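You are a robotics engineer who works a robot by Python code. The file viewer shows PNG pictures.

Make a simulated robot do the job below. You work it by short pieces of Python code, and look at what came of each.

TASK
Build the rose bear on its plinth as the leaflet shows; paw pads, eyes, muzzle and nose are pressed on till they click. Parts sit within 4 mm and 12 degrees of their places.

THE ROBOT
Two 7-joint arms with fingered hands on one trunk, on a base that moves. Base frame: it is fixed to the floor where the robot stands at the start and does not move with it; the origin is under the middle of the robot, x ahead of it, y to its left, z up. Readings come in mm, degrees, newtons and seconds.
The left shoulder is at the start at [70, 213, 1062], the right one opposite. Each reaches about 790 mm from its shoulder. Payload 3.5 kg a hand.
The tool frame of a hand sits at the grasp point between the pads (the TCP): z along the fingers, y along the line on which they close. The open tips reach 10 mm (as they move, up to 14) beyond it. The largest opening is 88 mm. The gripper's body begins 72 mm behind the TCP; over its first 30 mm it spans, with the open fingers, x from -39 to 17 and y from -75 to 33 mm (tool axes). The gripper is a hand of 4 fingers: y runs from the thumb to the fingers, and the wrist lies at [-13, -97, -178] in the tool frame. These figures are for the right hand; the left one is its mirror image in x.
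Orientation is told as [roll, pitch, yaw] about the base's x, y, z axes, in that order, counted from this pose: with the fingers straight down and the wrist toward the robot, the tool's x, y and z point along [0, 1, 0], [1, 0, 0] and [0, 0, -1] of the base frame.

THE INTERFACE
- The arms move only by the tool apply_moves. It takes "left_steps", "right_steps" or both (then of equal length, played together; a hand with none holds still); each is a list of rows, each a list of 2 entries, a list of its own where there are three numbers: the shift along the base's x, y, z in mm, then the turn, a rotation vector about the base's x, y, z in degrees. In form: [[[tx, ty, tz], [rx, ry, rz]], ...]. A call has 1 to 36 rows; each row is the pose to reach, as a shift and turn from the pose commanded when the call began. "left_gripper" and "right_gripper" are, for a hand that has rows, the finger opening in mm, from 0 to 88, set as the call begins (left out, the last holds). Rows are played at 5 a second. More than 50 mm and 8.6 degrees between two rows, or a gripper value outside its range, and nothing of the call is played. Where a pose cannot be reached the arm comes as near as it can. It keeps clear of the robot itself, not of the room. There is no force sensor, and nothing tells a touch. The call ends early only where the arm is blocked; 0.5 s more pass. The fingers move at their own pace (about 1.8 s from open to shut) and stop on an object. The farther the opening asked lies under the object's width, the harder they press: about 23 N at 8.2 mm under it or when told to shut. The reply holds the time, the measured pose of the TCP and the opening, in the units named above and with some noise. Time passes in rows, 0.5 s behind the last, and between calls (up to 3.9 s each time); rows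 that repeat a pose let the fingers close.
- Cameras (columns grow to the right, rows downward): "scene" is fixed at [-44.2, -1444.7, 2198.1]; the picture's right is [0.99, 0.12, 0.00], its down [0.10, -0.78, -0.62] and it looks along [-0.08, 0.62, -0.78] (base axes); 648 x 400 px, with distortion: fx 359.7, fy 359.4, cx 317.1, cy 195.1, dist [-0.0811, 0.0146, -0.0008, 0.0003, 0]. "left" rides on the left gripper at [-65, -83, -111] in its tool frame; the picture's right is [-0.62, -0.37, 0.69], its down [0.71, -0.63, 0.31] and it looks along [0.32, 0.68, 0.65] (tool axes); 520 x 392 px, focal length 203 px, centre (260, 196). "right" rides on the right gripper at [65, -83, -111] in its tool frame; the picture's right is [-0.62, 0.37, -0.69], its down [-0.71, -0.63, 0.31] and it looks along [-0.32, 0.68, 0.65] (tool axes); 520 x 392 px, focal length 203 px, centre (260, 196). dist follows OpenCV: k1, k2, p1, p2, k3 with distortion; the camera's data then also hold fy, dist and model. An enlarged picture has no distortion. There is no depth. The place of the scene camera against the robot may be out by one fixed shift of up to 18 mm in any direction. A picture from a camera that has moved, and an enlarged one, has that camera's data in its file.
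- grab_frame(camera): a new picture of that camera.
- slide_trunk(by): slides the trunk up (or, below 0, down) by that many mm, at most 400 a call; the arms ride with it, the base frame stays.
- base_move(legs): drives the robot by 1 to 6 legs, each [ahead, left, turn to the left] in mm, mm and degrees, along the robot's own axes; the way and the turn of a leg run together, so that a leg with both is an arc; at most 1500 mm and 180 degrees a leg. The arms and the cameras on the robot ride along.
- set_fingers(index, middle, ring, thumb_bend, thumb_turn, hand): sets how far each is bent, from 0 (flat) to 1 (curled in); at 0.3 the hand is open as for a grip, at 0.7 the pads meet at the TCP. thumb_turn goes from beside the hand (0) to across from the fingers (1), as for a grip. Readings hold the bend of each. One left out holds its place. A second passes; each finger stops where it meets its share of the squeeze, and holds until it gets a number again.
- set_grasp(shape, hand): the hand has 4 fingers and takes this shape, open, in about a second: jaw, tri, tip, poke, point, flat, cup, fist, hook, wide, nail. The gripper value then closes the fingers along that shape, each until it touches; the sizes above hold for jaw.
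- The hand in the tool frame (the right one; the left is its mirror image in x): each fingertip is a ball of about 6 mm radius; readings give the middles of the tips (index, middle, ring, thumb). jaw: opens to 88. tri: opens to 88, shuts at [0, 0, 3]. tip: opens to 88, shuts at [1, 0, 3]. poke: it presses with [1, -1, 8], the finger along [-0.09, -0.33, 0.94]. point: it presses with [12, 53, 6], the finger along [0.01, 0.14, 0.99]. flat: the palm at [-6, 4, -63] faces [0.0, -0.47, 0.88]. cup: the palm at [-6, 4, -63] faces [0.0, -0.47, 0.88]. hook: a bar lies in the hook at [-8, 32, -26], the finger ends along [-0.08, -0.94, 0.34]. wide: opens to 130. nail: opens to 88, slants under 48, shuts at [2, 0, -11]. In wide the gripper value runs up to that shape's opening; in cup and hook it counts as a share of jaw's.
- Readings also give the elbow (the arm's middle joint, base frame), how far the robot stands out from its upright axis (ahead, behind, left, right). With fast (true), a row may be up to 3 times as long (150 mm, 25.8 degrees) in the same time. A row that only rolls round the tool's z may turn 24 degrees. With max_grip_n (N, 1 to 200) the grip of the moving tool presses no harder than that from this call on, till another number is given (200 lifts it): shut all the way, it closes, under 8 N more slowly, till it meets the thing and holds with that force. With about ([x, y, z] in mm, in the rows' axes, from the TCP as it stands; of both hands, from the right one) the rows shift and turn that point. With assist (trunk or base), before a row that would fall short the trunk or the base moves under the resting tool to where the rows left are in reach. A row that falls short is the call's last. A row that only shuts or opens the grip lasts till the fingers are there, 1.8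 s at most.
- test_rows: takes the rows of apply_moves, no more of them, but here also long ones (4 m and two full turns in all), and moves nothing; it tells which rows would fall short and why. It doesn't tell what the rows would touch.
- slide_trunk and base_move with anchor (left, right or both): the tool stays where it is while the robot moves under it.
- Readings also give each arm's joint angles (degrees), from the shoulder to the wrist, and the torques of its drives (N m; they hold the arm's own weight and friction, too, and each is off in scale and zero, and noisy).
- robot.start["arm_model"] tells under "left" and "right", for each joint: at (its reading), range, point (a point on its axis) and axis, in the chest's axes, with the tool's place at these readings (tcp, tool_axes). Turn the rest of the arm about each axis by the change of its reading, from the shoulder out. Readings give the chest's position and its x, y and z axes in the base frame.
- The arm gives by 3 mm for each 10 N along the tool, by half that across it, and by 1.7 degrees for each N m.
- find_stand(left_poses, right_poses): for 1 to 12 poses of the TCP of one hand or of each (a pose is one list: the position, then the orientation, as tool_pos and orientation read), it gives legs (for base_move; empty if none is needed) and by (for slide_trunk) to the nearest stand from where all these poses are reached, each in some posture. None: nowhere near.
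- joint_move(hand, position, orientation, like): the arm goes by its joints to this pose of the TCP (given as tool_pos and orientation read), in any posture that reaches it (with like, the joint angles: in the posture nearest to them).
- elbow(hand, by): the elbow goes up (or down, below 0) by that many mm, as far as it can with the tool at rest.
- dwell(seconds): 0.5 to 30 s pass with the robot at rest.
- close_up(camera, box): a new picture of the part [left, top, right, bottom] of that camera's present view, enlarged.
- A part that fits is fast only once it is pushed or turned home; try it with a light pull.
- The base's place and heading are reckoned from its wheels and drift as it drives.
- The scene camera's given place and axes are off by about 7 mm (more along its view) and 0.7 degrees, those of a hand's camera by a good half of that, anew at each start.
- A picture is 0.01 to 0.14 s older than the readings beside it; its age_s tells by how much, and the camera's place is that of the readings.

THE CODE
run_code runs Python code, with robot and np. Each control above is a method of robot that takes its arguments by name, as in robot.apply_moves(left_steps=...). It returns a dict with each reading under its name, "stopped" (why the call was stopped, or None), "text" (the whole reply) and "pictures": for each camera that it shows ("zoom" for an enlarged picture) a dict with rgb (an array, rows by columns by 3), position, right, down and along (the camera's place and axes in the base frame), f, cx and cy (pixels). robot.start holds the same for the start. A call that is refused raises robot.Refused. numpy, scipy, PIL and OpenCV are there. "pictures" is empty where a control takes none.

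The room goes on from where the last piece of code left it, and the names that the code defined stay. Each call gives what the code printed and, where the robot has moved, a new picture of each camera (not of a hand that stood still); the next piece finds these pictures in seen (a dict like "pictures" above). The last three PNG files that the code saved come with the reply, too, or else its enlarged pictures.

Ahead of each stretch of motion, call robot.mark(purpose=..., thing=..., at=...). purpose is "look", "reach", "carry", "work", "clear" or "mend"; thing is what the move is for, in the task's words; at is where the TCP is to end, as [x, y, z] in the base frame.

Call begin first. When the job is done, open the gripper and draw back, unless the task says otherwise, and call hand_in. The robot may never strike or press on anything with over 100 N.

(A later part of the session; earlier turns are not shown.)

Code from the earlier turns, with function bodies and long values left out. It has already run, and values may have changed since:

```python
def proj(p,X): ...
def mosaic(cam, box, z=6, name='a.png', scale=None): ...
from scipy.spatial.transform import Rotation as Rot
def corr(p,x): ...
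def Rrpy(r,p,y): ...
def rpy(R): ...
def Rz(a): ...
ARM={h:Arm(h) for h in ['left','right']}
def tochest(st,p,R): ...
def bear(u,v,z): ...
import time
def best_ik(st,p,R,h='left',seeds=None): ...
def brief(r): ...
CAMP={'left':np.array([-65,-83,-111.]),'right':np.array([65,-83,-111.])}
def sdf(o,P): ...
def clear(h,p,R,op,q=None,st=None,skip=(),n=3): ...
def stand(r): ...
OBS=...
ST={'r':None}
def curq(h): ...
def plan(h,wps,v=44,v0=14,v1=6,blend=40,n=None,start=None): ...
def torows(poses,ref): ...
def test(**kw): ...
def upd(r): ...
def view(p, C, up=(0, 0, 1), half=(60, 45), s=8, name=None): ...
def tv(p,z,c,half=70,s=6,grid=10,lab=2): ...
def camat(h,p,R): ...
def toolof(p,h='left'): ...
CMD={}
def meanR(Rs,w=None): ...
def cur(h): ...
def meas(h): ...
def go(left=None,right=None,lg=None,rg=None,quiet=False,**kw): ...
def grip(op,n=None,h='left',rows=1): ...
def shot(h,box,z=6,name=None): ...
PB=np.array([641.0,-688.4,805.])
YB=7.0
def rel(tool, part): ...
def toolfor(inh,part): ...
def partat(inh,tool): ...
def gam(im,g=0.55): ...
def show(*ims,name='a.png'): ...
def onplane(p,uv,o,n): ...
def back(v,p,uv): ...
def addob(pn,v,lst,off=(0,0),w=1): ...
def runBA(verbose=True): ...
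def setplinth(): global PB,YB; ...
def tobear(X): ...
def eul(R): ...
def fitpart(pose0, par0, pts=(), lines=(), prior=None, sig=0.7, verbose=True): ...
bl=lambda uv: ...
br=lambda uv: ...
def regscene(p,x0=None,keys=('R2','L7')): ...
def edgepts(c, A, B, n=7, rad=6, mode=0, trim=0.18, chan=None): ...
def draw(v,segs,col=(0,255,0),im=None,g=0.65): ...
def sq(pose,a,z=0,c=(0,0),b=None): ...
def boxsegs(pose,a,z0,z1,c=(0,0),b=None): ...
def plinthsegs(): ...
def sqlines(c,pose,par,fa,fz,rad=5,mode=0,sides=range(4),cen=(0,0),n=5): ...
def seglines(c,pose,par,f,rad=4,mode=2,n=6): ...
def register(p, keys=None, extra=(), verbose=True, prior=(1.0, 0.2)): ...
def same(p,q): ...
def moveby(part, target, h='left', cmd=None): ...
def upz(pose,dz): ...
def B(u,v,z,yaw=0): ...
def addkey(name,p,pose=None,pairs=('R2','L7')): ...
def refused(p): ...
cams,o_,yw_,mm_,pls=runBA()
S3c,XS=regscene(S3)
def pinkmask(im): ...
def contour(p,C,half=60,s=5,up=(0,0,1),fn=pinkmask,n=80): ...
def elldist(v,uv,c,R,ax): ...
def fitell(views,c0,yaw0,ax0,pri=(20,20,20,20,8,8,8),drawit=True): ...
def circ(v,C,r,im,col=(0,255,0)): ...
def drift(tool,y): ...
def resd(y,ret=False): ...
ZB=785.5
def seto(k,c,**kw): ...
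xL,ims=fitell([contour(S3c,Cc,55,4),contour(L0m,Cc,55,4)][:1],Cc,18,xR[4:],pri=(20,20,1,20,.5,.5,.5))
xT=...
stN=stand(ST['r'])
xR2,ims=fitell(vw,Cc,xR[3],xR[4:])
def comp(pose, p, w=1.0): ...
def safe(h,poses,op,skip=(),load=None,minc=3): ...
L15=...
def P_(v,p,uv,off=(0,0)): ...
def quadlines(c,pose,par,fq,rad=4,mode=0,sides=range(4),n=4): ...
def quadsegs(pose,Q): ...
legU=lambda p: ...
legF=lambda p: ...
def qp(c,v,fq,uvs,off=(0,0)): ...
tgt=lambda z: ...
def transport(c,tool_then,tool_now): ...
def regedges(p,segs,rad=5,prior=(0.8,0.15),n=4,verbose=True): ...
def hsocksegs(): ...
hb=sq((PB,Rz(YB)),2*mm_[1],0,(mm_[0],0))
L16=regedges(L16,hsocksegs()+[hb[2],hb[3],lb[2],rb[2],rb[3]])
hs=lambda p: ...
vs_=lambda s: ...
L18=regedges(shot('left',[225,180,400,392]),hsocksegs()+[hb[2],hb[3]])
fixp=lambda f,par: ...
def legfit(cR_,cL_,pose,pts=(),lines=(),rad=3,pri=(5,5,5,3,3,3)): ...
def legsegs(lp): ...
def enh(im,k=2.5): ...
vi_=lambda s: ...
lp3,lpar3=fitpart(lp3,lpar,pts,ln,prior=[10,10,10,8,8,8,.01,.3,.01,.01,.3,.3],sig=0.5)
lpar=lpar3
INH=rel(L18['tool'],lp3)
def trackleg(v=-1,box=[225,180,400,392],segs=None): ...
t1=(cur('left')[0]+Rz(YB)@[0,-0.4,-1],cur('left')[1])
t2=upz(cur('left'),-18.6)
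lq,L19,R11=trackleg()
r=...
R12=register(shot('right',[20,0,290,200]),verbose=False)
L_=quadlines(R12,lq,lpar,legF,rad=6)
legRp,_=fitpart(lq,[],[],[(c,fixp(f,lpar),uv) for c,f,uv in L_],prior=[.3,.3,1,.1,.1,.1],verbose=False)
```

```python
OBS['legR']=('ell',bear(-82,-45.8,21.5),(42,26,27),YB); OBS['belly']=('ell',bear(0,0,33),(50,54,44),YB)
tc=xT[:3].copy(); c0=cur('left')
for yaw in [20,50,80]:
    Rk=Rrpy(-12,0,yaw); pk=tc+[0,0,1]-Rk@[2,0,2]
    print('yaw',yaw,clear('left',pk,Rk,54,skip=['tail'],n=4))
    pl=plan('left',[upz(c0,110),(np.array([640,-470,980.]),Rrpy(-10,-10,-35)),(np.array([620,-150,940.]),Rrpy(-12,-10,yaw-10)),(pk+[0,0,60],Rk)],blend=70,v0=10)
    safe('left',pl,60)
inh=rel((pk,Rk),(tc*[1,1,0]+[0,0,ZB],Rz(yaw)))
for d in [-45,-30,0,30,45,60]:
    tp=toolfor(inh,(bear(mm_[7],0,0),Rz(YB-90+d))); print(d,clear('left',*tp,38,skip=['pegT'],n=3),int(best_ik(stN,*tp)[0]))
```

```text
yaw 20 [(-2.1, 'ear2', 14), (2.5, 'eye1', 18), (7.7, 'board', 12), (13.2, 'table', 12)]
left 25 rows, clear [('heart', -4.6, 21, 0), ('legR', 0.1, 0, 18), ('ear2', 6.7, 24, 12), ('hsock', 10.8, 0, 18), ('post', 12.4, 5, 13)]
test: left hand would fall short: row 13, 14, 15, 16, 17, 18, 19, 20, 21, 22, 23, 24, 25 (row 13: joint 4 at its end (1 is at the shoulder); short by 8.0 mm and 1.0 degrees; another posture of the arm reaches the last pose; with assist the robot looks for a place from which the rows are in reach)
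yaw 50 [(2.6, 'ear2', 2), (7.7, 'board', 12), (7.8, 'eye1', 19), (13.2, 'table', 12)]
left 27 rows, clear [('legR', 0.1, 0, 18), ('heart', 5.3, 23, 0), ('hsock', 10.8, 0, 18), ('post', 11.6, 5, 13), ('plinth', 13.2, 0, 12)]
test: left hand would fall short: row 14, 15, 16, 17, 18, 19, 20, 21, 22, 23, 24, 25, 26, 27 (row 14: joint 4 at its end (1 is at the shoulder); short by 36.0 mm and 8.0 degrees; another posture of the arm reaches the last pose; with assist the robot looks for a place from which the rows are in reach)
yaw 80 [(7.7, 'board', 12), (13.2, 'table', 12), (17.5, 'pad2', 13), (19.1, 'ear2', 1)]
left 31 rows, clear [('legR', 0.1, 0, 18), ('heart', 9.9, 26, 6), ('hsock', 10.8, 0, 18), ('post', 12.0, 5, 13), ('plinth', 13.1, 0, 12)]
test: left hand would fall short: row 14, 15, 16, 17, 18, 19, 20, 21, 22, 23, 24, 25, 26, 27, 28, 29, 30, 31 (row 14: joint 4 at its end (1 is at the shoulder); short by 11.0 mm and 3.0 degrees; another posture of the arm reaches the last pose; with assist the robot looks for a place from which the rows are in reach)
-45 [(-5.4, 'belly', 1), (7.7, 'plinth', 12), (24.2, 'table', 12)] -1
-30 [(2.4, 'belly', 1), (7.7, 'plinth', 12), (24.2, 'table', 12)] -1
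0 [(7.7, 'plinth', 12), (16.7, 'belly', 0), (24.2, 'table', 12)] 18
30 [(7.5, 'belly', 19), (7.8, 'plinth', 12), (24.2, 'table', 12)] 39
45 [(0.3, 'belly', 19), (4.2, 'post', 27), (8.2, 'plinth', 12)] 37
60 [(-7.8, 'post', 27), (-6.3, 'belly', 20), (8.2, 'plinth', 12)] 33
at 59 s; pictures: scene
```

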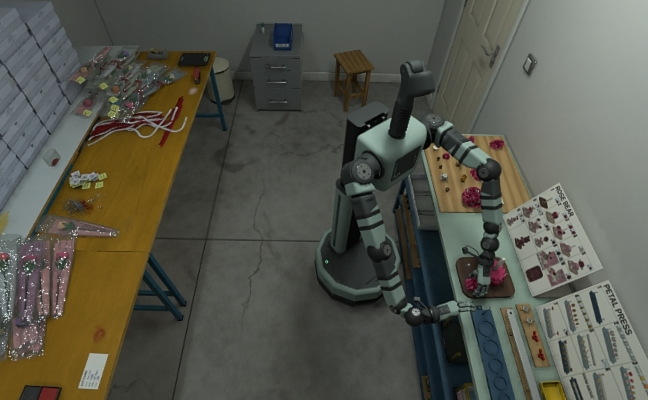

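```python
src8='''
def hand_spheres(h,op):
    g=op/2+6; s=1 if h=='left' else -1; S=[]
    zt=3 if op<=88 else 2-(op-88)*0.3
    k=max(0,36-g)
    for x in (-5,9,23):
        if x==23 and NORING: pts=[(x,20,-30,9),(x,30,-45,9),(x,27,-65,11),(x,15,-80,14)]+[(x,20,-30,9)]*2
        else: pts=[(x,g,zt,6.3),(x,g+3+0.4*k,zt-16+0.1*k,7.5),(x,14+g*0.62+0.3*k,-36,8.5),(x,22+g*0.3,-50,9),(x,27,-65,11),(x,15,-80,14)]
        S+=[(s*a,b,c,d) for a,b,c,d in pts]
    S+=[(0,-g,zt,6.5),(0,-(g+2+0.35*k-max(0,g-50)*0.7),zt-18+max(0,g-50)*0.4,8.5),(0,-(18+g*0.42),-31,9),(0,-(20+g*0.3),-49,12),(s*2,-28,-72,18),(s*9,-15,-92,26),(s*12,-42,-108,32),(s*13,-64,-134,40),(s*13,-97,-178,45)]
    S.append((*CAMP[h],19))
    return np.array(S,float)
NORING=False
def pathcost(h,poses,op,skip,load,want,q=None,st=None,edge=2):
    q=curq(h) if q is None else q; st=st or stand(ST['r']); J=0; A=ARM[h]; cmin=(999,); mm=99
    for i,(p,R) in enumerate(poses):
        q2,e,m=A.ik(*tochest(st,p,R),q,it=12,null=0.3); J+=e*5+max(0,14-m)**2*0.5+max(0,np.abs(q2-q).max()-20)**2*0.2; q=q2; mm=min(mm,m)
        if e>60: return 1e6-i,None,0
        if i<edge or i>=len(poses)-edge: continue
        d=clear(h,p,R,op,q,st,skip,n=1)[0]
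        if load is not None:
            Lp=np.array(load,float); Pw=Lp[:,:3]@R.T+p
            for k,o in OBS.items():
                if k not in skip:
                    dd=float((sdf(o,Pw)-Lp[:,3]).min())
                    if dd<d[0]: d=(round(dd,1),'L:'+k,0)
        J+=max(0,want-d[0])**2*0.3; cmin=min(cmin,d+(i,))
    return J+len(poses)*12,cmin,mm
def autopath(h,pre,post,mids,op,skip=(),load=None,want=25,N=60,blend=80,v0=10,v1=6,tail=(),seed=0,v=44):
    # pre/post: fixed waypoints; mids: start guess [(p,(roll,pitch,yaw))]
    g=np.random.default_rng(seed); x=np.array([np.r_[p,o] for p,o in mids],float)
    mk=lambda x:plan(h,list(pre)+[(r_[:3],Rrpy(*r_[3:])) for r_ in x]+list(post),blend=blend,v0=v0,v1=v1,v=v)
    def ev(x):
        ps=mk(x); c=pathcost(h,ps,op,skip,load,want); return (c[0]+0.05*np.linalg.norm(np.diff([p for p,R in ps],axis=0),axis=1).sum(),c,x)
    allr=[ev(x)]; best=allr[0]
    for k in range(N):
        sc=1.0 if k<N*0.6 else 0.45
        c=ev(best[2]+g.normal(size=x.shape)*[45,45,28,8,10,14]*sc*(g.random(x.shape)<0.6)); allr.append(c)
        if c[0]<best[0]: best=c
    allr.sort(key=lambda t:t[0])
    for c in allr[:6]:
        ps=mk(c[2]); print('path',len(ps),'cost',round(c[0]),'clear',c[1][1],'margin',round(c[1][2]),c[2].round().astype(int).tolist())
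        if test(**{h:ps+list(tail)}): return ps
    return None
'''
exec(src8)
Rk=Rrpy(-20,0,80); pk=tc+[0,0,2]-Rk@[2,0,2]; print(clear('left',pk,Rk,54,skip=['tail'],n=4))
inh=rel((pk,Rk),(tc*[1,1,0]+[0,0,ZB],Rz(80)))
for d in [-40,-30,0,30,45,55]:
    tp=toolfor(inh,(bear(mm_[7],0,0),Rz(YB-90+d))); print(d,clear('left',*tp,38,skip=['pegT'],n=3),[int(best_ik(stN[:3]+(z,),*tp)[0]) for z in (1195,1100)])
t0=time.time()
pl=autopath('left',[(c0[0]+Rz(YB)@[-8,0,100],c0[1])],[(pk+[0,0,95],Rk),(pk+[0,0,55],Rk)],[((720,-450,990),(-10,-10,-25)),((690,-130,960),(-15,-10,50))],60,want=22,tail=[(pk,Rk)],N=80)
print(time.time()-t0)
```

```text
[(5.1, 'board', 12), (10.6, 'table', 12), (16.1, 'pad2', 13), (19.9, 'ear2', 0)]
-40 [(-0.5, 'belly', 1), (5.1, 'plinth', 12), (21.6, 'table', 12)] [-1, -1]
-30 [(3.9, 'belly', 0), (5.1, 'plinth', 12), (21.6, 'table', 12)] [-1, -1]
0 [(5.1, 'plinth', 12), (16.7, 'belly', 0), (21.6, 'table', 12)] [-1, 30]
30 [(5.2, 'plinth', 12), (8.6, 'belly', 18), (21.6, 'table', 12)] [43, 47]
45 [(1.9, 'belly', 19), (5.5, 'plinth', 12), (16.5, 'post', 27)] [42, 46]
55 [(-3.1, 'belly', 19), (2.7, 'post', 27), (5.6, 'plinth', 12)] [40, 43]
path 35 cost 783 clear (9.6, 'heart', 18, 30) margin 2 [[805, -584, 988, -2, -14, -19], [764, 23, 881, -48, 8, 72]]
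test: every row is in reach
64.20368552207947
at 59 s; pictures: scene
```

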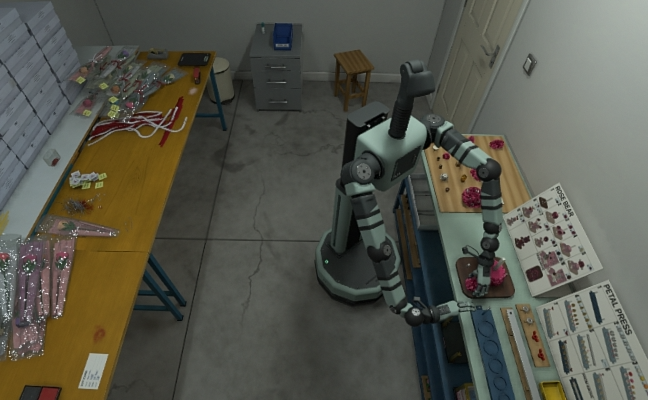

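```python
Cc=xL[:3]
# refine the left leg with the picture taken from over the right leg
print(xL)
legc=np.array([832.5,152.5,807.5]); lyaw=16.0
Rk=Rrpy(-17,-15,lyaw+90); pk=legc+[0,0,1.5]-Rk@[6,-3,2]
print(clear('left',pk,Rk,70,skip=['legL'],n=4))
inh=rel((pk,Rk),(legc*[1,1,0]+[0,0,ZB]+Rz(lyaw)@[2,0,0],Rz(lyaw))); tp=toolfor(inh,B(mm_[3],mm_[4],0,180))
print(clear('left',*tp,44,skip=['pegL'],n=3),clear('left',*tp,54,skip=['pegL'],n=3))
DZ=105
pl=plan('left',[(c0[0]+Rz(YB)@[-10,0,120],c0[1]),(np.array([720,-430,1000.]),Rrpy(-12,-10,0)),(np.array([800,-60,990.]),Rrpy(-17,-15,75)),(pk+[0,0,60+DZ],Rk)],blend=90,v0=10)
print(safe('left',pl,60),pathcost('left',pl,60,(),None,20)); test(left=pl+[(pk+[0,0,DZ],Rk)])
```

```text
[832.89 153.35 806.99  16.76  43.02  25.65  26.91]
[(7.9, 'board', 18), (13.4, 'table', 18), (17.2, 'wall', 27), (82.9, 'arm1', 13)]
[(1.2, 'hsock', 12), (5.4, 'belly', 13), (11.3, 'plinth', 18)] [(-0.5, 'hsock', 12), (5.0, 'belly', 13), (10.0, 'plinth', 18)]
left 31 rows, clear [('post', -0.8, 6, 12), ('legR', 0.3, 0, 18), ('hsock', 11.7, 0, 18), ('plinth', 12.5, 0, 12), ('wall', 17.2, 30, 27)]
test: left hand would fall short: row 29 (row 29: joint 3, 4 at its end (1 is at the shoulder); short by 19.0 mm and 252.0 degrees; another posture of the arm reaches the last pose; with assist the robot looks for a place from which the rows are in reach)
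False (np.float64(528.929018279892), (-0.8, 'post', 12, 6), np.float64(15.369873696047875))
test: left hand would fall short: row 29 (row 29: joint 3, 4 at its end (1 is at the shoulder); short by 19.0 mm and 252.0 degrees; another posture of the arm reaches the last pose; with assist the robot looks for a place from which the rows are in reach)
at 59 s; pictures: scene
```

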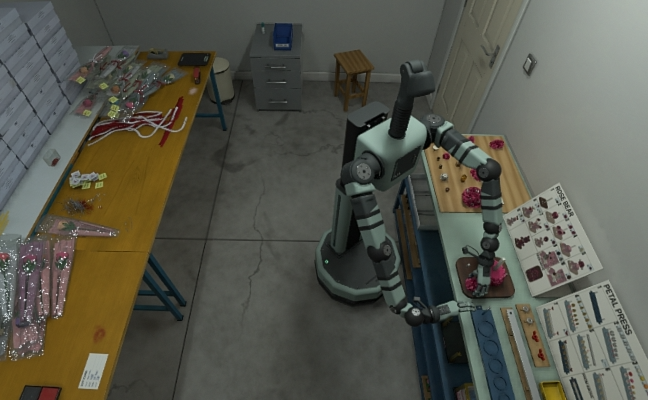

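```python
def ttest(**kw):
    a={h+'_steps':torows(ps if len(ps)<=36 else [ps[i] for i in np.linspace(0,len(ps)-1,36).round().astype(int)],cur(h)) for h,ps in kw.items()}
    t=robot.test_rows(**a)['text'].split('\n')[0]; return t.startswith('every row'),t[:170]
pre=[(c0[0]+Rz(YB)@[-12,0,95],c0[1]),(bear(-75,90,190),Rrpy(-10,-8,-55))]
for DZ in [70,105,140]:
  for ro,pi in [(-17,-15),(-22,-15),(-17,-8)]:
    Rk=Rrpy(ro,pi,lyaw+90); pk=legc+[0,0,1.5]-Rk@[6,-3,2]
    for mid in [(np.array([800,-60,990.]),Rrpy(-17,-15,75)),(np.array([800,-20,960.]),Rrpy(-25,0,60))]:
        pl=plan('left',pre+[(np.array([730,-360,1000.]),Rrpy(-12,-10,10)),mid,(pk+[0,0,50+DZ],Rk)],blend=90,v0=10)
        print(DZ,ro,pi,len(pl),ttest(left=pl+[(pk+[0,0,DZ],Rk)]))
```

```text
70 -17 -15 31 (False, 'left hand would fall short: row 28 (row 28: the arm is stretched; short by 29.0 mm and 228.0 degrees; another posture of the arm reaches the last pose; with assist the ro')
70 -17 -15 32 (False, 'left hand would fall short: row 30 (row 30: the arm is stretched; short by 12.0 mm and 246.0 degrees; another posture of the arm reaches the last pose; with assist the ro')
70 -22 -15 31 (False, 'left hand would fall short: row 29 (row 29: the arm is stretched; short by 19.0 mm and 239.0 degrees; another posture of the arm reaches the last pose; with assist the ro')
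70 -22 -15 32 (False, 'left hand would fall short: row 30 (row 30: the arm is stretched; short by 13.0 mm and 247.0 degrees; another posture of the arm reaches the last pose; with assist the ro')
70 -17 -8 31 (False, 'left hand would fall short: row 28 (row 28: the arm is stretched; short by 30.0 mm and 229.0 degrees; another posture of the arm reaches the last pose; with assist the ro')
70 -17 -8 32 (False, 'left hand would fall short: row 30 (row 30: the arm is stretched; short by 12.0 mm and 250.0 degrees; another posture of the arm reaches the last pose; with assist the ro')
105 -17 -15 31 (False, 'left hand would fall short: row 28 (row 28: the arm is stretched; short by 28.0 mm and 228.0 degrees; another posture of the arm reaches the last pose; with assist the ro')
105 -17 -15 32 (False, 'left hand would fall short: row 30 (row 30: joint 3, 4 at its end (1 is at the shoulder); short by 13.0 mm and 259.0 degrees; another posture of the arm reaches the last ')
105 -22 -15 31 (False, 'left hand would fall short: row 29 (row 29: joint 3, 4 at its end (1 is at the shoulder); short by 19.0 mm and 253.0 degrees; another posture of the arm reaches the last ')
105 -22 -15 32 (False, 'left hand would fall short: row 30 (row 30: joint 3, 4 at its end (1 is at the shoulder); short by 13.0 mm and 259.0 degrees; another posture of the arm reaches the last ')
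105 -17 -8 31 (False, 'left hand would fall short: row 28 (row 28: joint 1 at its end (1 is at the shoulder); short by 32.0 mm and 249.0 degrees; another posture of the arm reaches the last pos')
105 -17 -8 32 (False, 'left hand would fall short: row 30 (row 30: joint 3, 4 at its end (1 is at the shoulder); short by 14.0 mm and 263.0 degrees; another posture of the arm reaches the last ')
140 -17 -15 31 (False, 'left hand would fall short: row 29 (row 29: the arm is stretched; short by 17.0 mm and 236.0 degrees; another posture of the arm reaches the last pose; with assist the ro')
140 -17 -15 32 (False, 'left hand would fall short: row 30 (row 30: the arm is stretched; short by 12.0 mm and 243.0 degrees; another posture of the arm reaches the last pose; with assist the ro')
140 -22 -15 31 (False, 'left hand would fall short: row 29 (row 29: the arm is stretched; short by 18.0 mm and 236.0 degrees; another posture of the arm reaches the last pose; with assist the ro')
140 -22 -15 32 (False, 'left hand would fall short: row 30 (row 30: the arm is stretched; short by 12.0 mm and 244.0 degrees; another posture of the arm reaches the last pose; with assist the ro')
140 -17 -8 31 (False, 'left hand would fall short: row 28 (row 28: joint 1 at its end (1 is at the shoulder); short by 32.0 mm and 249.0 degrees; another posture of the arm reaches the last pos')
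140 -17 -8 32 (False, "left hand would fall short: row 30 (row 30: the arm can't take that pose from this posture; short by 13.0 mm and 267.0 degrees; another posture of the arm reaches the las")
at 59 s; pictures: scene
```

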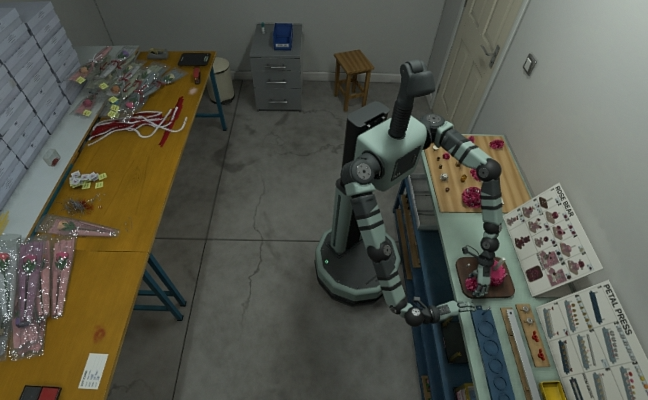

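```python
def torows(poses,ref):
    out=[]; prev=np.zeros(3)
    for p,R in poses:
        v=np.degrees(Rot.from_matrix(R@ref[1].T).as_rotvec()); n=np.linalg.norm(v)
        if n>90:
            w=v*(n-360)/n
            if np.linalg.norm(w-prev)<np.linalg.norm(v-prev): v=w
        prev=v; out.append([(p-ref[0]).round(2).tolist(),v.round(3).tolist()])
    return out
DZ=100
Rk=Rrpy(-17,-15,lyaw+90); pk=legc+[0,0,1.5]-Rk@[6,-3,2]
pl=plan('left',pre+[(np.array([730,-360,1000.]),Rrpy(-12,-10,10)),(np.array([800,-60,990.]),Rrpy(-17,-15,75)),(pk+[0,0,55+DZ],Rk)],blend=90,v0=10)
print(ttest(left=pl+[(pk+[0,0,DZ],Rk)])); print(safe('left',pl,60,skip=['legR']),pathcost('left',pl,60,(),None,20))
```

```text
(True, 'every row is in reach')
left 31 rows, clear [('hsock', 12.1, 0, 18), ('plinth', 12.3, 0, 12), ('wall', 17.2, 30, 27), ('post', 18.2, 0, 25), ('pegR', 22.1, 0, 18)]
test: every row is in reach
True (np.float64(417.05787734189084), (27.9, 'wall', 27, 28), np.float64(10.18511301115808))
at 59 s; pictures: scene
```

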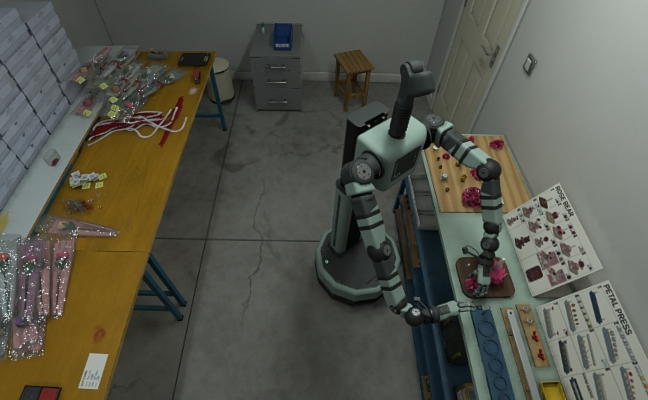

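```python
def resetcmd(h):
    z=robot.grab_frame(camera=h)['pictures'][h]; t1,R1_=toolof(z,h); t2,R2_=meas(h); CMD[h]=((t1+t2)/2,meanR([R1_,R2_]))
robot.mark(purpose='reach',thing='left leg of the bear',at=pk.round().tolist())
r=go(left=pl)
L20=shot('left',[230,215,360,330])
r=upd(robot.slide_trunk(by=-DZ,anchor='right')); brief(r)
exp=CMD['left'][0]-[0,0,DZ]; resetcmd('left'); resetcmd('right'); print(CMD['left'][0]-exp)
L21=shot('left',[230,190,360,310])
vw=[contour(S3c,legc,55,4),contour(L20,legc,55,4),contour(L21,legc,55,6)]
xL2,ims=fitell(vw,legc,lyaw,xR2[4:],pri=(20,20,3,20,.5,.5,.5)); show(*ims)
```

```text
t 66.1 left [837.6 156.5 966.7] [-16.7, -14.9, 105.8] err [ 0.68  0.71 -1.62] [-0.18  0.25 -0.12] open 60.5 q [109, 60, -28, 42, 46, -28, 60] chest 1196.7
t 67.8 stopped None | base [121.9, -333.6, -44.5] chest z 1138.5
  left [838.3, 156.3, 910.5] [-16.7, -14.9, 105.7] open 60.5 q [109, 60, -28, 42, 45, -28, 60]
  right [481.8, -881.0, 862.1] [-10.0, -50.6, 22.6] open 87.7 q [58, 16, 47, 2, -76, -32, -46]
[ 1.64 -0.15 41.11]
ell c [834.35 157.71 803.79] yaw 11.7 ax [41.77 25.29 27.76] med res 1.39
at 68 s; pictures: scene, left, a.png
```

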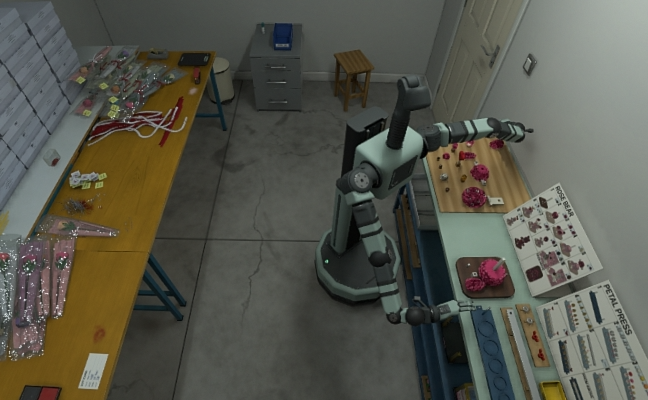

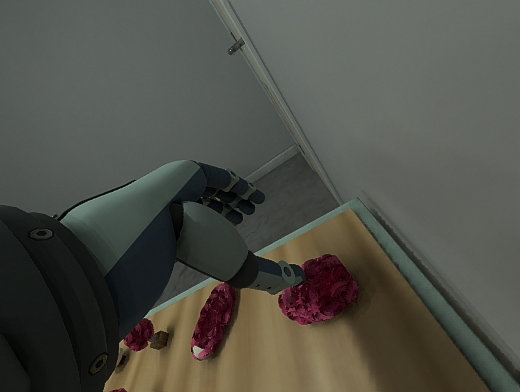

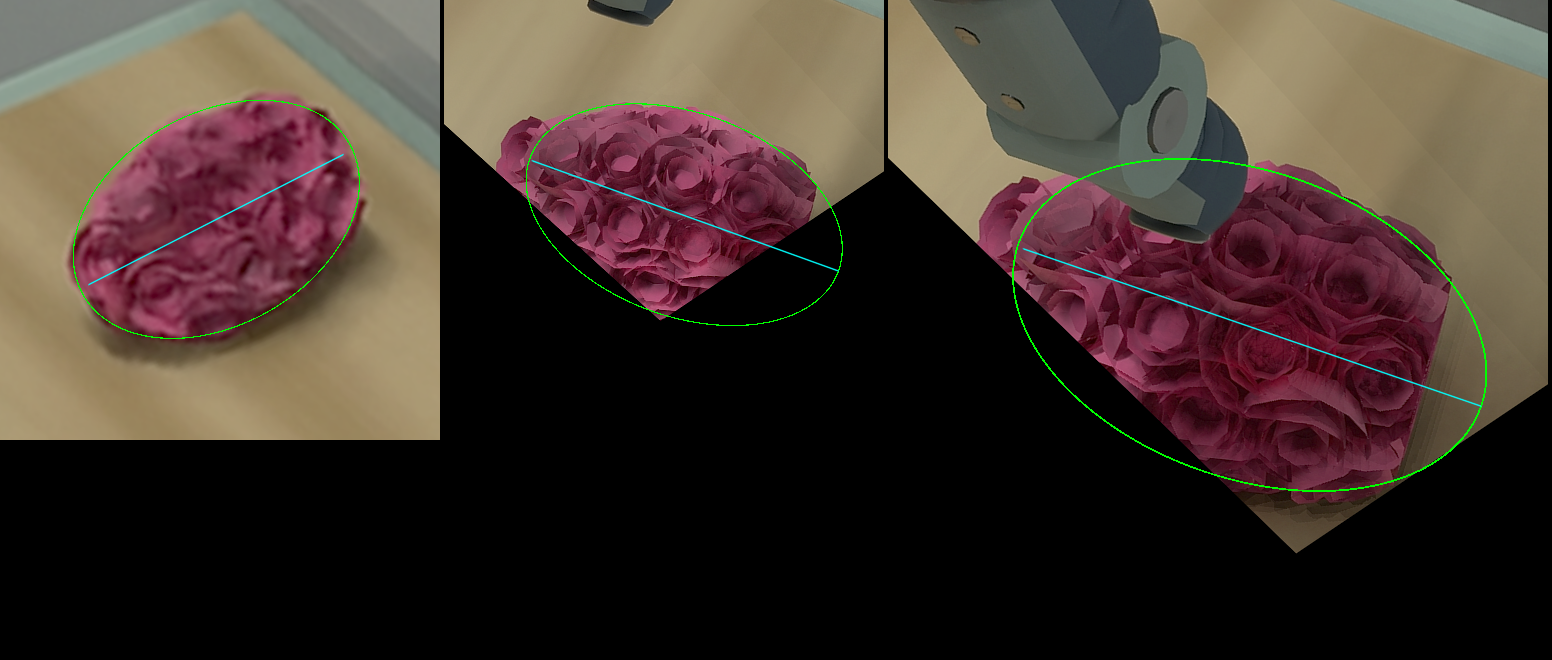

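```python
print(r['text'][-400:])
L21=shot('left',[265,240,375,340]); L21w=shot('left',[100,270,250,392])
vw=[contour(S3c,legc,55,4),contour(L21,legc,55,6)]
xL2,ims=fitell(vw,legc,lyaw,xR2[4:],pri=(20,20,1,20,.5,.5,.5)); show(*ims)
for ro in (-17,-21):
    Rk=Rrpy(ro,-15,xL2[3]+90); pk=xL2[:3]+[0,0,1.5]-Rk@[6,-3,2]
    print(ttest(left=plan('left',[(pk+[0,0,40],Rk),(pk,Rk)],v=14)),best_ik(stand(r),pk,Rk,seeds=[curq('left')]))
```

```text
7, 1.46, 1.22, -2.1, -0.82, 0.46, 0.05]
right_elbow: [146.6, -745.9, 967.9]
right hand out of reach, approached as far as the arm can: row 1
trunk travel left (down, up): [-701.0, 139.0]
robot x, y, heading: [121.9, -333.6, -44.5]
stands out: [682.0, 265.0, 883.0, 415.0]
chest position: [126.3, -335.4, 1138.5]
chest axes: [[0.7112, -0.703, -0.003], [0.703, 0.7112, -0.0015], [0.0032, -0.0011, 1.0]]
ell c [832.15 152.99 807.64] yaw 15.6 ax [41.86 25.87 27.6 ] med res 0.91
(True, 'every row is in reach') (np.float64(26.92760290701432), array([ 72.52,  58.34, -15.62,  28.93,  30.06, -37.01,  80.94]))
(True, 'every row is in reach') (np.float64(33.44194086406907), array([ 78.58,  59.28, -12.1 ,  35.44,  35.65, -26.29,  77.91]))
at 68 s; pictures: scene, a.png
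```

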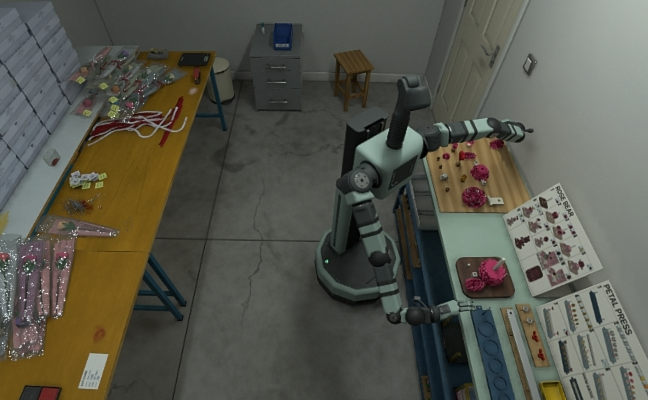

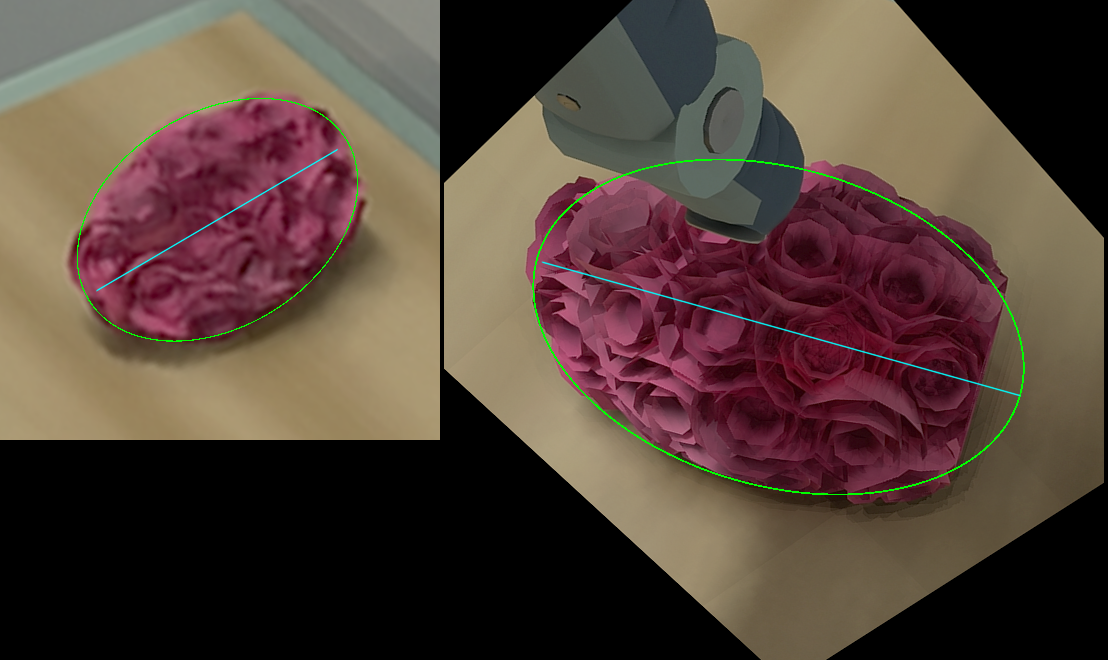

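```python
legc=xL2[:3].copy(); lyaw=xL2[3]
Rk=Rrpy(-17,-15,lyaw+90); pk=legc+[0,0,1.5]-Rk@[6,-2.5,2]
pl=plan('left',[(pk+[0,0,45],Rk),(pk,Rk)],v=22,v0=10,v1=4)
print(clear('left',pk,Rk,74,skip=['legL'],n=3))
r=go(left=pl,lg=74)
L22=shot('left',[195,170,345,300])
r=grip(0,12,rows=4)
L23=shot('left',[195,170,345,300])
show(view(L22,legc,half=(50,45),s=6),view(L23,legc,half=(50,45),s=6))
```

```text
[(7.4, 'board', 18), (12.9, 'table', 18), (18.1, 'wall', 27)]
t 69.5 left [836.8 155.4 811. ] [-17.2, -14.9, 105.7] err [ 0.09 -0.39 -2.33] [-0.04 -0.21  0.02] open 73.5 q [74, 59, -13, 30, 32, -35, 78] chest 1138.6
t 71.5 open 43.6 tips [[-5.3, 27.0, 3.9], [10.3, 26.9, 2.6], [23.2, 25.1, -0.2], [-1.8, -29.8, 3.2]]
at 72 s; pictures: scene, left, a.png
```

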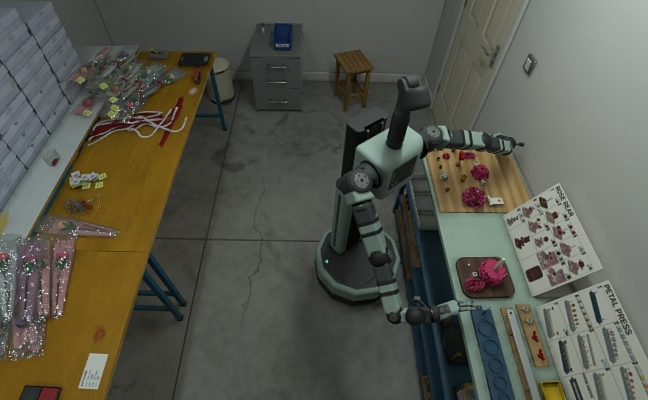

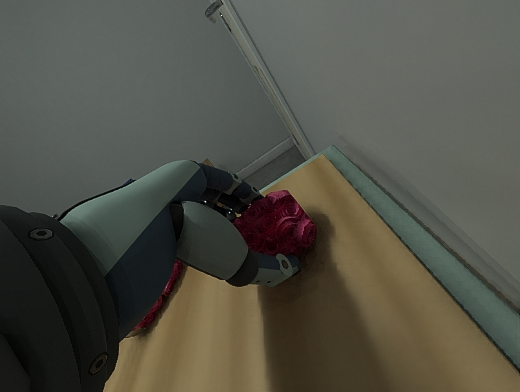

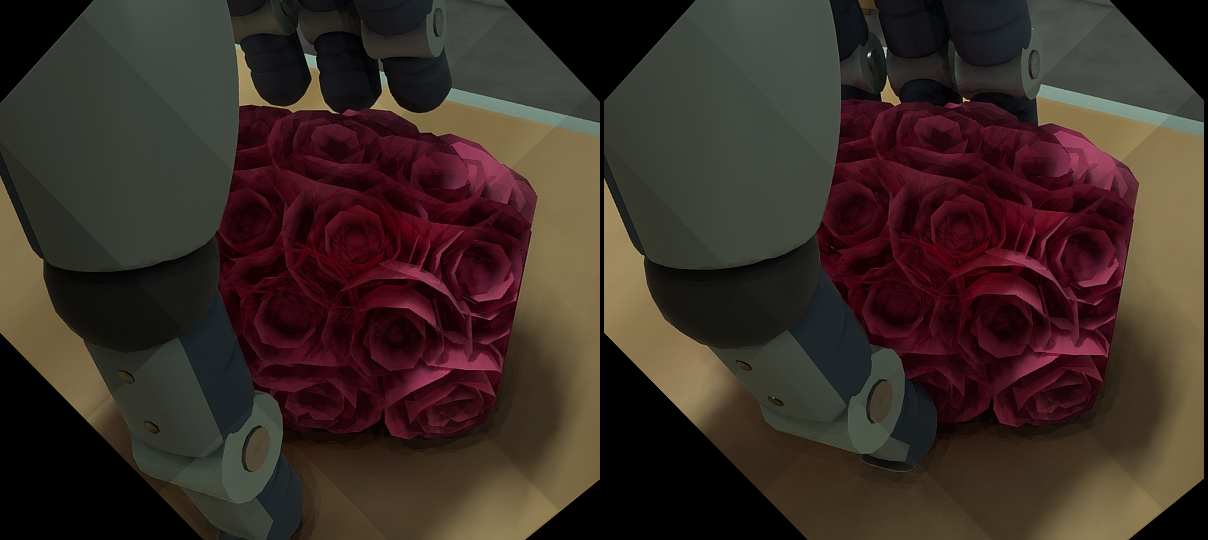

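```python
INH=rel(L23['tool'],(legc+Rk@[0,1.5,0]+Rz(lyaw)@[2,0,0]+[0,0,ZB-legc[2]],Rz(lyaw)))
load=[(*(INH[0]+INH[1]@[a,0,21]),b) for a,b in [(0,27),(18,22),(-28,19)]]
s1p=B(-75,30,135,180+72); print(proj(camat('right',*meas('right')),[s1p[0],s1p[0]+s1p[1]@[34,0,33]]))
c0=cur('left'); s1=toolfor(INH,s1p); print(rpy(s1[1]))
pl=plan('left',[upz(c0,25),(c0[0]+[-25,-45,105],Rrpy(-19,-15,98)),(np.array([770,-250,965.]),Rrpy(-17,-15,45)),(np.array([660,-520,965.]),Rrpy(-17,-15,5)),s1],blend=80,v0=8)
robot.mark(purpose='carry',thing='left leg of the bear',at=toolfor(INH,B(mm_[3],mm_[4],0,180))[0].round().tolist())
OBS.pop('legL')
if safe('left',pl,46,load=load,minc=5):
    r=go(left=pl); print(r['left_fingertips'])
    L24=register(shot('left',[60,0,520,392],z=3)); L24z=same(shot('left',[225,180,325,270]),L24); R13=register(shot('right',[20,0,290,200]))
    S6=corr(mosaic('scene',[450,215,520,275],z=6,name=None),XS)
    lp=partat(INH,L24['tool']); Cc=lp[0]+lp[1]@[lpar[2],0,lpar[3]]
    vA=view(R13,lp[0]+lp[1]@[18,0,12],half=(32,24),s=15); vB=view(L24z,Cc,half=(12,18),s=20); vC=view(S6,Cc,half=(20,20),s=12)
    show(draw(vA,legsegs(lp),g=0.5),gam(vB['rgb']),gam(vC['rgb']))
```

```text
[[179.16  38.33]
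 [220.07  44.94]]
[-17.19 -14.91 -10.06]
left 26 rows, clear [('wall', 18.1, 0, 27), ('board', 18.8, 0, 18), ('table', 24.3, 0, 18), ('post', 35.2, 23, 0), ('L:post', 39.1, 22, 0)]
test: every row is in reach
t 77.3 left [ 567.  -670.6  957.5] [-17.3, -14.9, -10.1] err [-0.91 -1.32 -0.53] [-0.11  0.03 -0.07] open 42.5 q [136, -12, 36, 111, 55, 17, 61] chest 1138.0
[[-6.7, 27.0, 3.7], [9.4, 27.6, 3.6], [23.2, 25.1, -0.2], [-1.8, -29.8, 3.2]]
reg left 386 d [-1.19  0.01 -0.22 -0.    0.06 -0.08] rms 0.05 true-cmd [-2.41 -1.19 -0.72] [-0.15  0.07 -0.08]
reg right 454 d [-0.22 -0.8   0.35 -0.03  0.03  0.1 ] rms 0.03 true-cmd [-0.91 -1.42 -1.53] [ 0.1  -0.02  0.03]
at 77 s; pictures: scene, left, a.png
```

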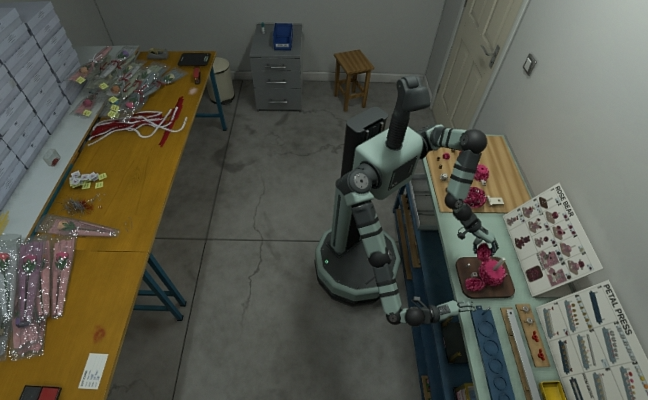

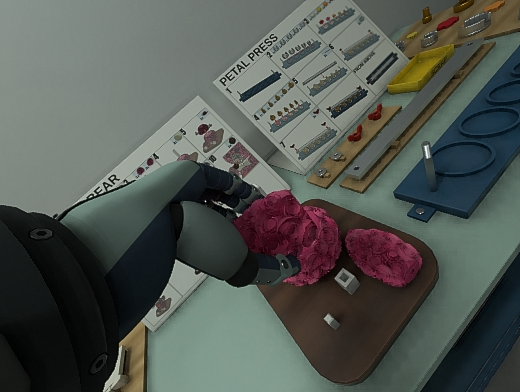

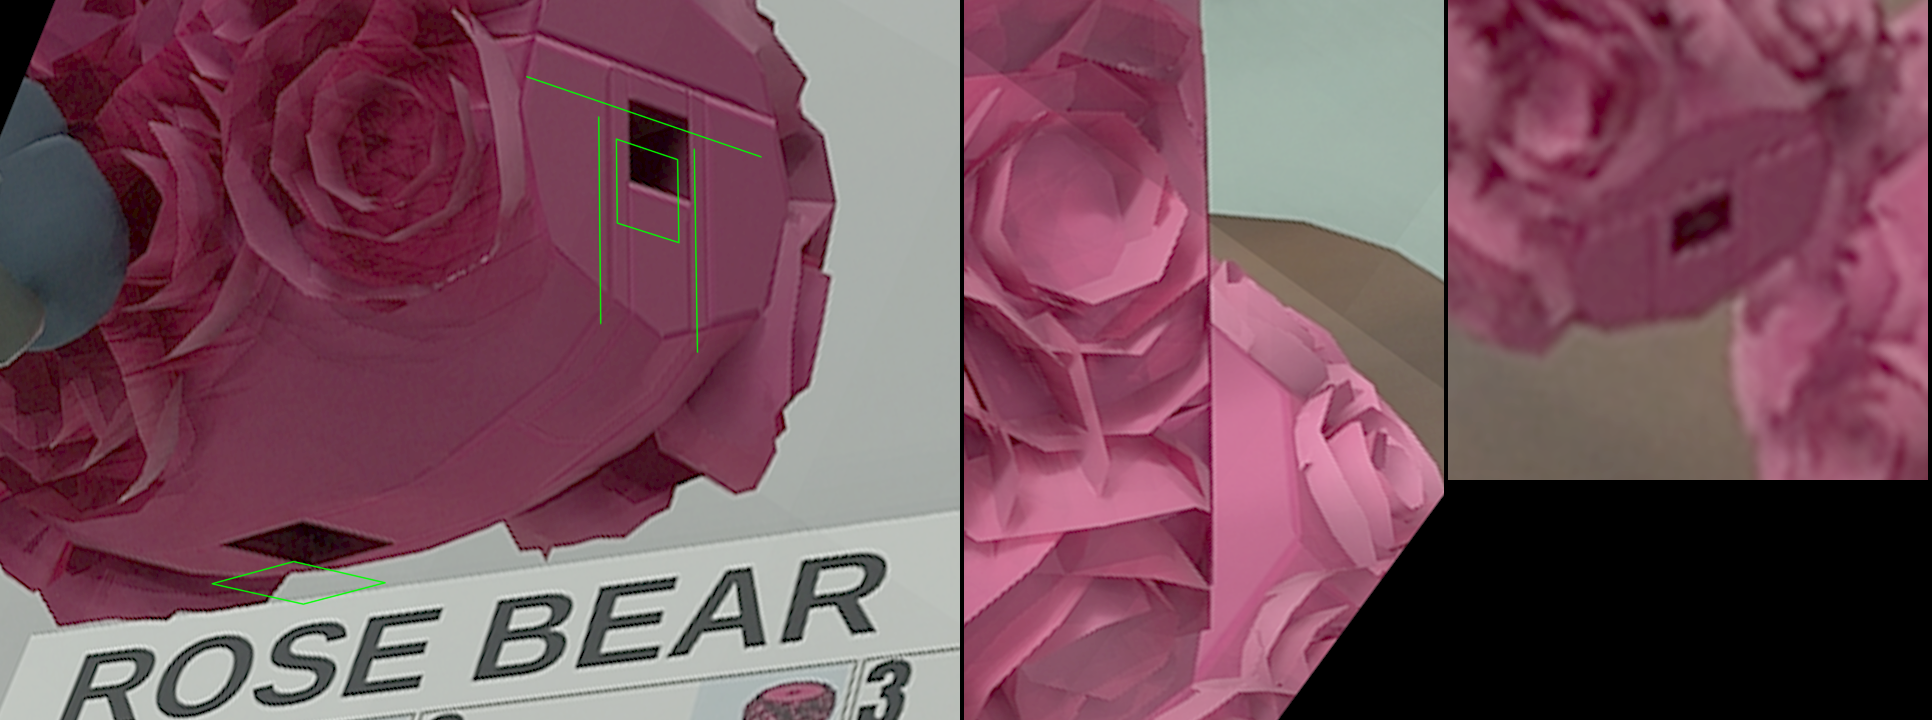

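```python
ptsA=qp(R13,vA,legU,[(395,542),(302,521),(223,543),(313,563)])+qp(R13,vA,legF,[(629,99),(688,119),(689,201),(629,182)])
ptsC=qp(S6,vC,legF,[(1671,213),(1731,188),(1731,230),(1671,255)],(1448,0))*3
lnA=[(R13,f,P_(vA,R13,uv)) for f,uvs in [(hs,[(535,34),(772,115)]),(vs_(-1),[(610,70),(613,300)]),(vs_(1),[(704,110),(707,320)])] for uv in uvs]
rim=lambda p:((p[2],-12,p[3]+6),(p[2],12,p[3]+6))
lnB=[(L24z,rim,P_(vB,L24z,uv,(964,0))) for uv in [(1202,40),(1213,570)]]
lp1,lp_=fitpart(lp,lpar,ptsA+ptsC,lnA+lnB,prior=[10,10,10,3,3,3,.1,.1,.3,.3,.1,.1])
INH=rel(L24['tool'],lp1); tgt=lambda z:B(mm_[3],mm_[4],z,180)
hov=moveby(lp1,tgt(31)); print(rpy(hov[1]),clear('left',*moveby(lp1,tgt(0)),44,skip=['pegL'],n=3))
pl=plan('left',[(hov[0]+Rz(YB)@[-10,0,45],hov[1]),upz(hov,8),hov],blend=35,v0=12,v1=2.5)
load=[(*(INH[0]+INH[1]@[a,0,21]),b) for a,b in [(0,26),(18,22),(-28,18)]]
if safe('left',pl,44,load=load,minc=0):
    r=go(left=pl); print(r['left_fingertips'])
    L25=shot('left',[100,0,520,392],z=4); R14=register(shot('right',[20,0,290,200])); L25=register(L25)
    lp=partat(INH,L25['tool']); print(tobear(lp[0])-[mm_[3],mm_[4],0],eul(lp[1]))
    vA3=view(R14,lp[0]+lp[1]@[20,0,10],half=(30,28),s=16); vB3=view(L25,lp[0]+lp[1]@[0,20,0],half=(80,70),s=6)
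    show(draw(vA3,legsegs(lp)+plinthsegs(),g=.5),draw(vB3,legsegs(lp)+plinthsegs()+legsegs(legRp)))
```

```text
bear [-76.69  28.82 137.29] eul [   0.02   -0.11 -108.12] par [ 8.39  5.68 33.85 19.94  5.11  4.42] 
 sd [0.22 0.18 0.1  0.35 0.44 0.2  0.07 0.07 0.17 0.2  0.08 0.06] res [-0.1 -0.2  0.6  0.6 -0.1 -0.2 -0.3  0.2 -0.3 -0.5 -0.3  0.1 -0.2  0.2 -0.1 -0.2  0.1 -0.6  0.1 -0.7  0.2 -0.7  0.1 -0.7  0.1 -0.6  0.1 -0.7  0.2 -0.7  0.1
 -0.7  0.1 -0.6  0.1 -0.7  0.2 -0.7  0.1 -0.7 -0.1 -0.6  0.1 -0.1  0.1  0.3 -1.1 -0.6]
[-17.07 -14.89 -81.97] [(0.4, 'hsock', 12), (3.2, 'belly', 13), (7.8, 'plinth', 18)]
left 14 rows, clear [('L:belly', 3.3, 13, 0), ('L:pegL', 4.7, 13, 0), ('belly', 12.6, 13, 12), ('L:hsock', 21.5, 13, 0), ('pegL', 24.7, 13, 18)]
test: every row is in reach
t 81.0 left [ 555.6 -652.6  851.6] [-17.5, -14.8, -81.7] err [-0.74  0.85 -0.13] [0.03 0.43 0.16] open 42.1 q [115, 19, 10, 100, -33, 6, -47] chest 1135.7
[[-6.2, 26.1, 3.9], [9.4, 27.6, 3.6], [23.2, 25.1, -0.2], [0.0, -31.4, 1.8]]
reg right 355 d [-0.19 -0.64  0.41 -0.   -0.04  0.1 ] rms 0.04 true-cmd [-0.62 -0.88 -1.38] [0.07 0.   0.03]
no matches
[ 0.86 -1.17 31.96] [  -0.01   -0.2  -179.76]
at 81 s; pictures: scene, left, a.png
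```

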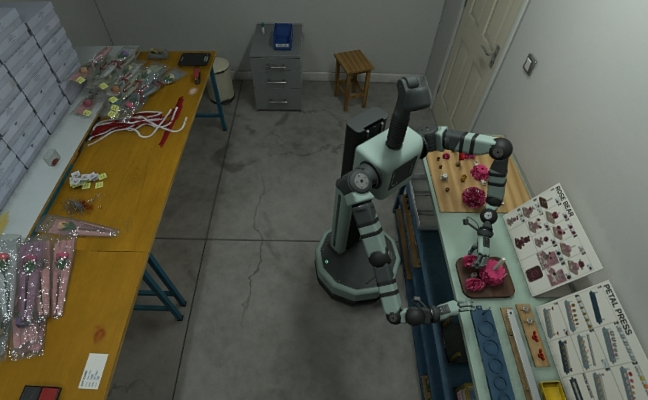

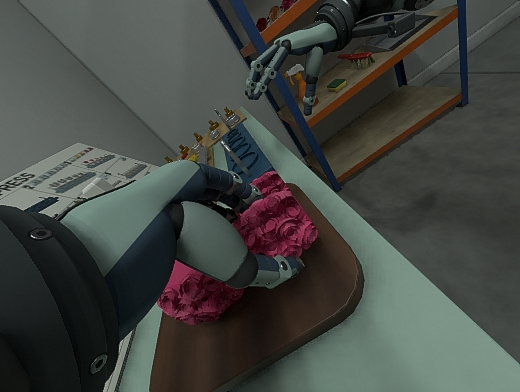

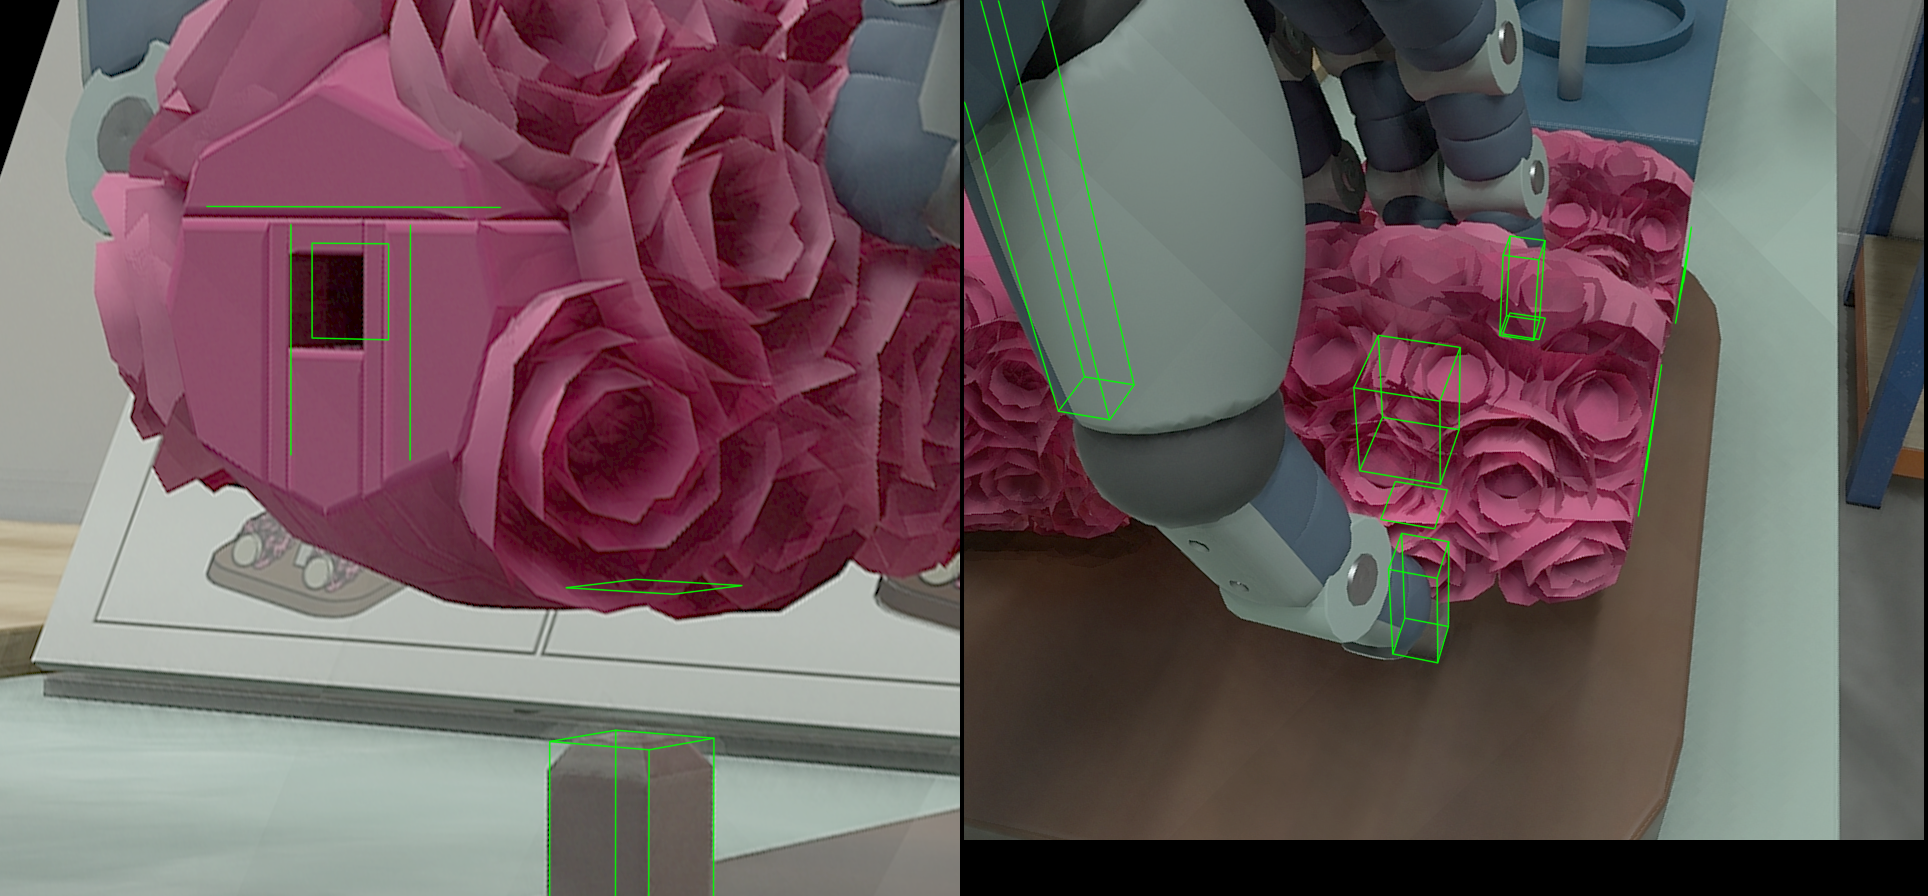

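```python
def rim_at(c,A,B_,z=-1.2,rad=14,n=8):
    uv=np.array(edgepts(c,bear(*A,z),bear(*B_,z),n=n,rad=rad,trim=0.02)); return tobear(onplane(c,uv,bear(0,0,z),np.array([0,0,1.])))[:,:2]
im=[tv(c,PB[2]-1.2,bear(-20,0,0),140,3,grid=0) for c in (L24,L16)]
print('front L16',rim_at(L16,(-133,-50),(-133,40),rad=25).T)
print('front L25',rim_at(L25,(-133,-40),(-133,55),rad=25).T)
print('left L25',rim_at(L25,(-90,94),(0,94),rad=25).T)
print('left L24',rim_at(L24,(-95,94),(-30,94),rad=14).T)
print('left L15',rim_at(L15,(-95,94),(-30,94),rad=14).T)
print('right L24',rim_at(L24,(-60,-94),(50,-94),rad=14).T)
show(*im)
```

```text
front L16 [[-129.13 -130.3  -130.3  -130.35 -130.39 -130.42 -130.46 -130.48]
 [ -46.98  -29.24  -13.89   -0.52   11.23   21.64   30.93   39.27]]
front L25 [[-129.1  -129.12 -129.14 -129.1  -129.06 -129.08 -129.1  -129.07]
 [ -36.52  -18.82   -3.15   10.85   23.41   34.73   45.01   54.37]]
left L25 [[-88.24 -76.57 -64.65 -52.47 -40.09 -28.05 -15.2   -2.04]
 [ 92.51  92.54  92.52  92.51  92.66  94.2   94.21  94.17]]
left L24 [[-93.98 -86.45 -78.64 -70.36 -61.57 -52.19 -42.18 -31.5 ]
 [ 93.91  94.54  94.56  94.57  94.49  94.51  94.53  94.44]]
left L15 [[-93.9  -85.9  -77.65 -69.12 -60.28 -51.05 -41.44 -31.42]
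 [ 93.87  94.27  94.41  94.41  94.28  94.29  94.29  94.3 ]]
right L24 [[-58.42 -46.65 -34.   -20.35  -5.54  10.48  27.93  47.  ]
 [-93.75 -93.74 -93.73 -93.72 -93.86 -93.85 -93.84 -93.84]]
at 81 s; pictures: a.png
```

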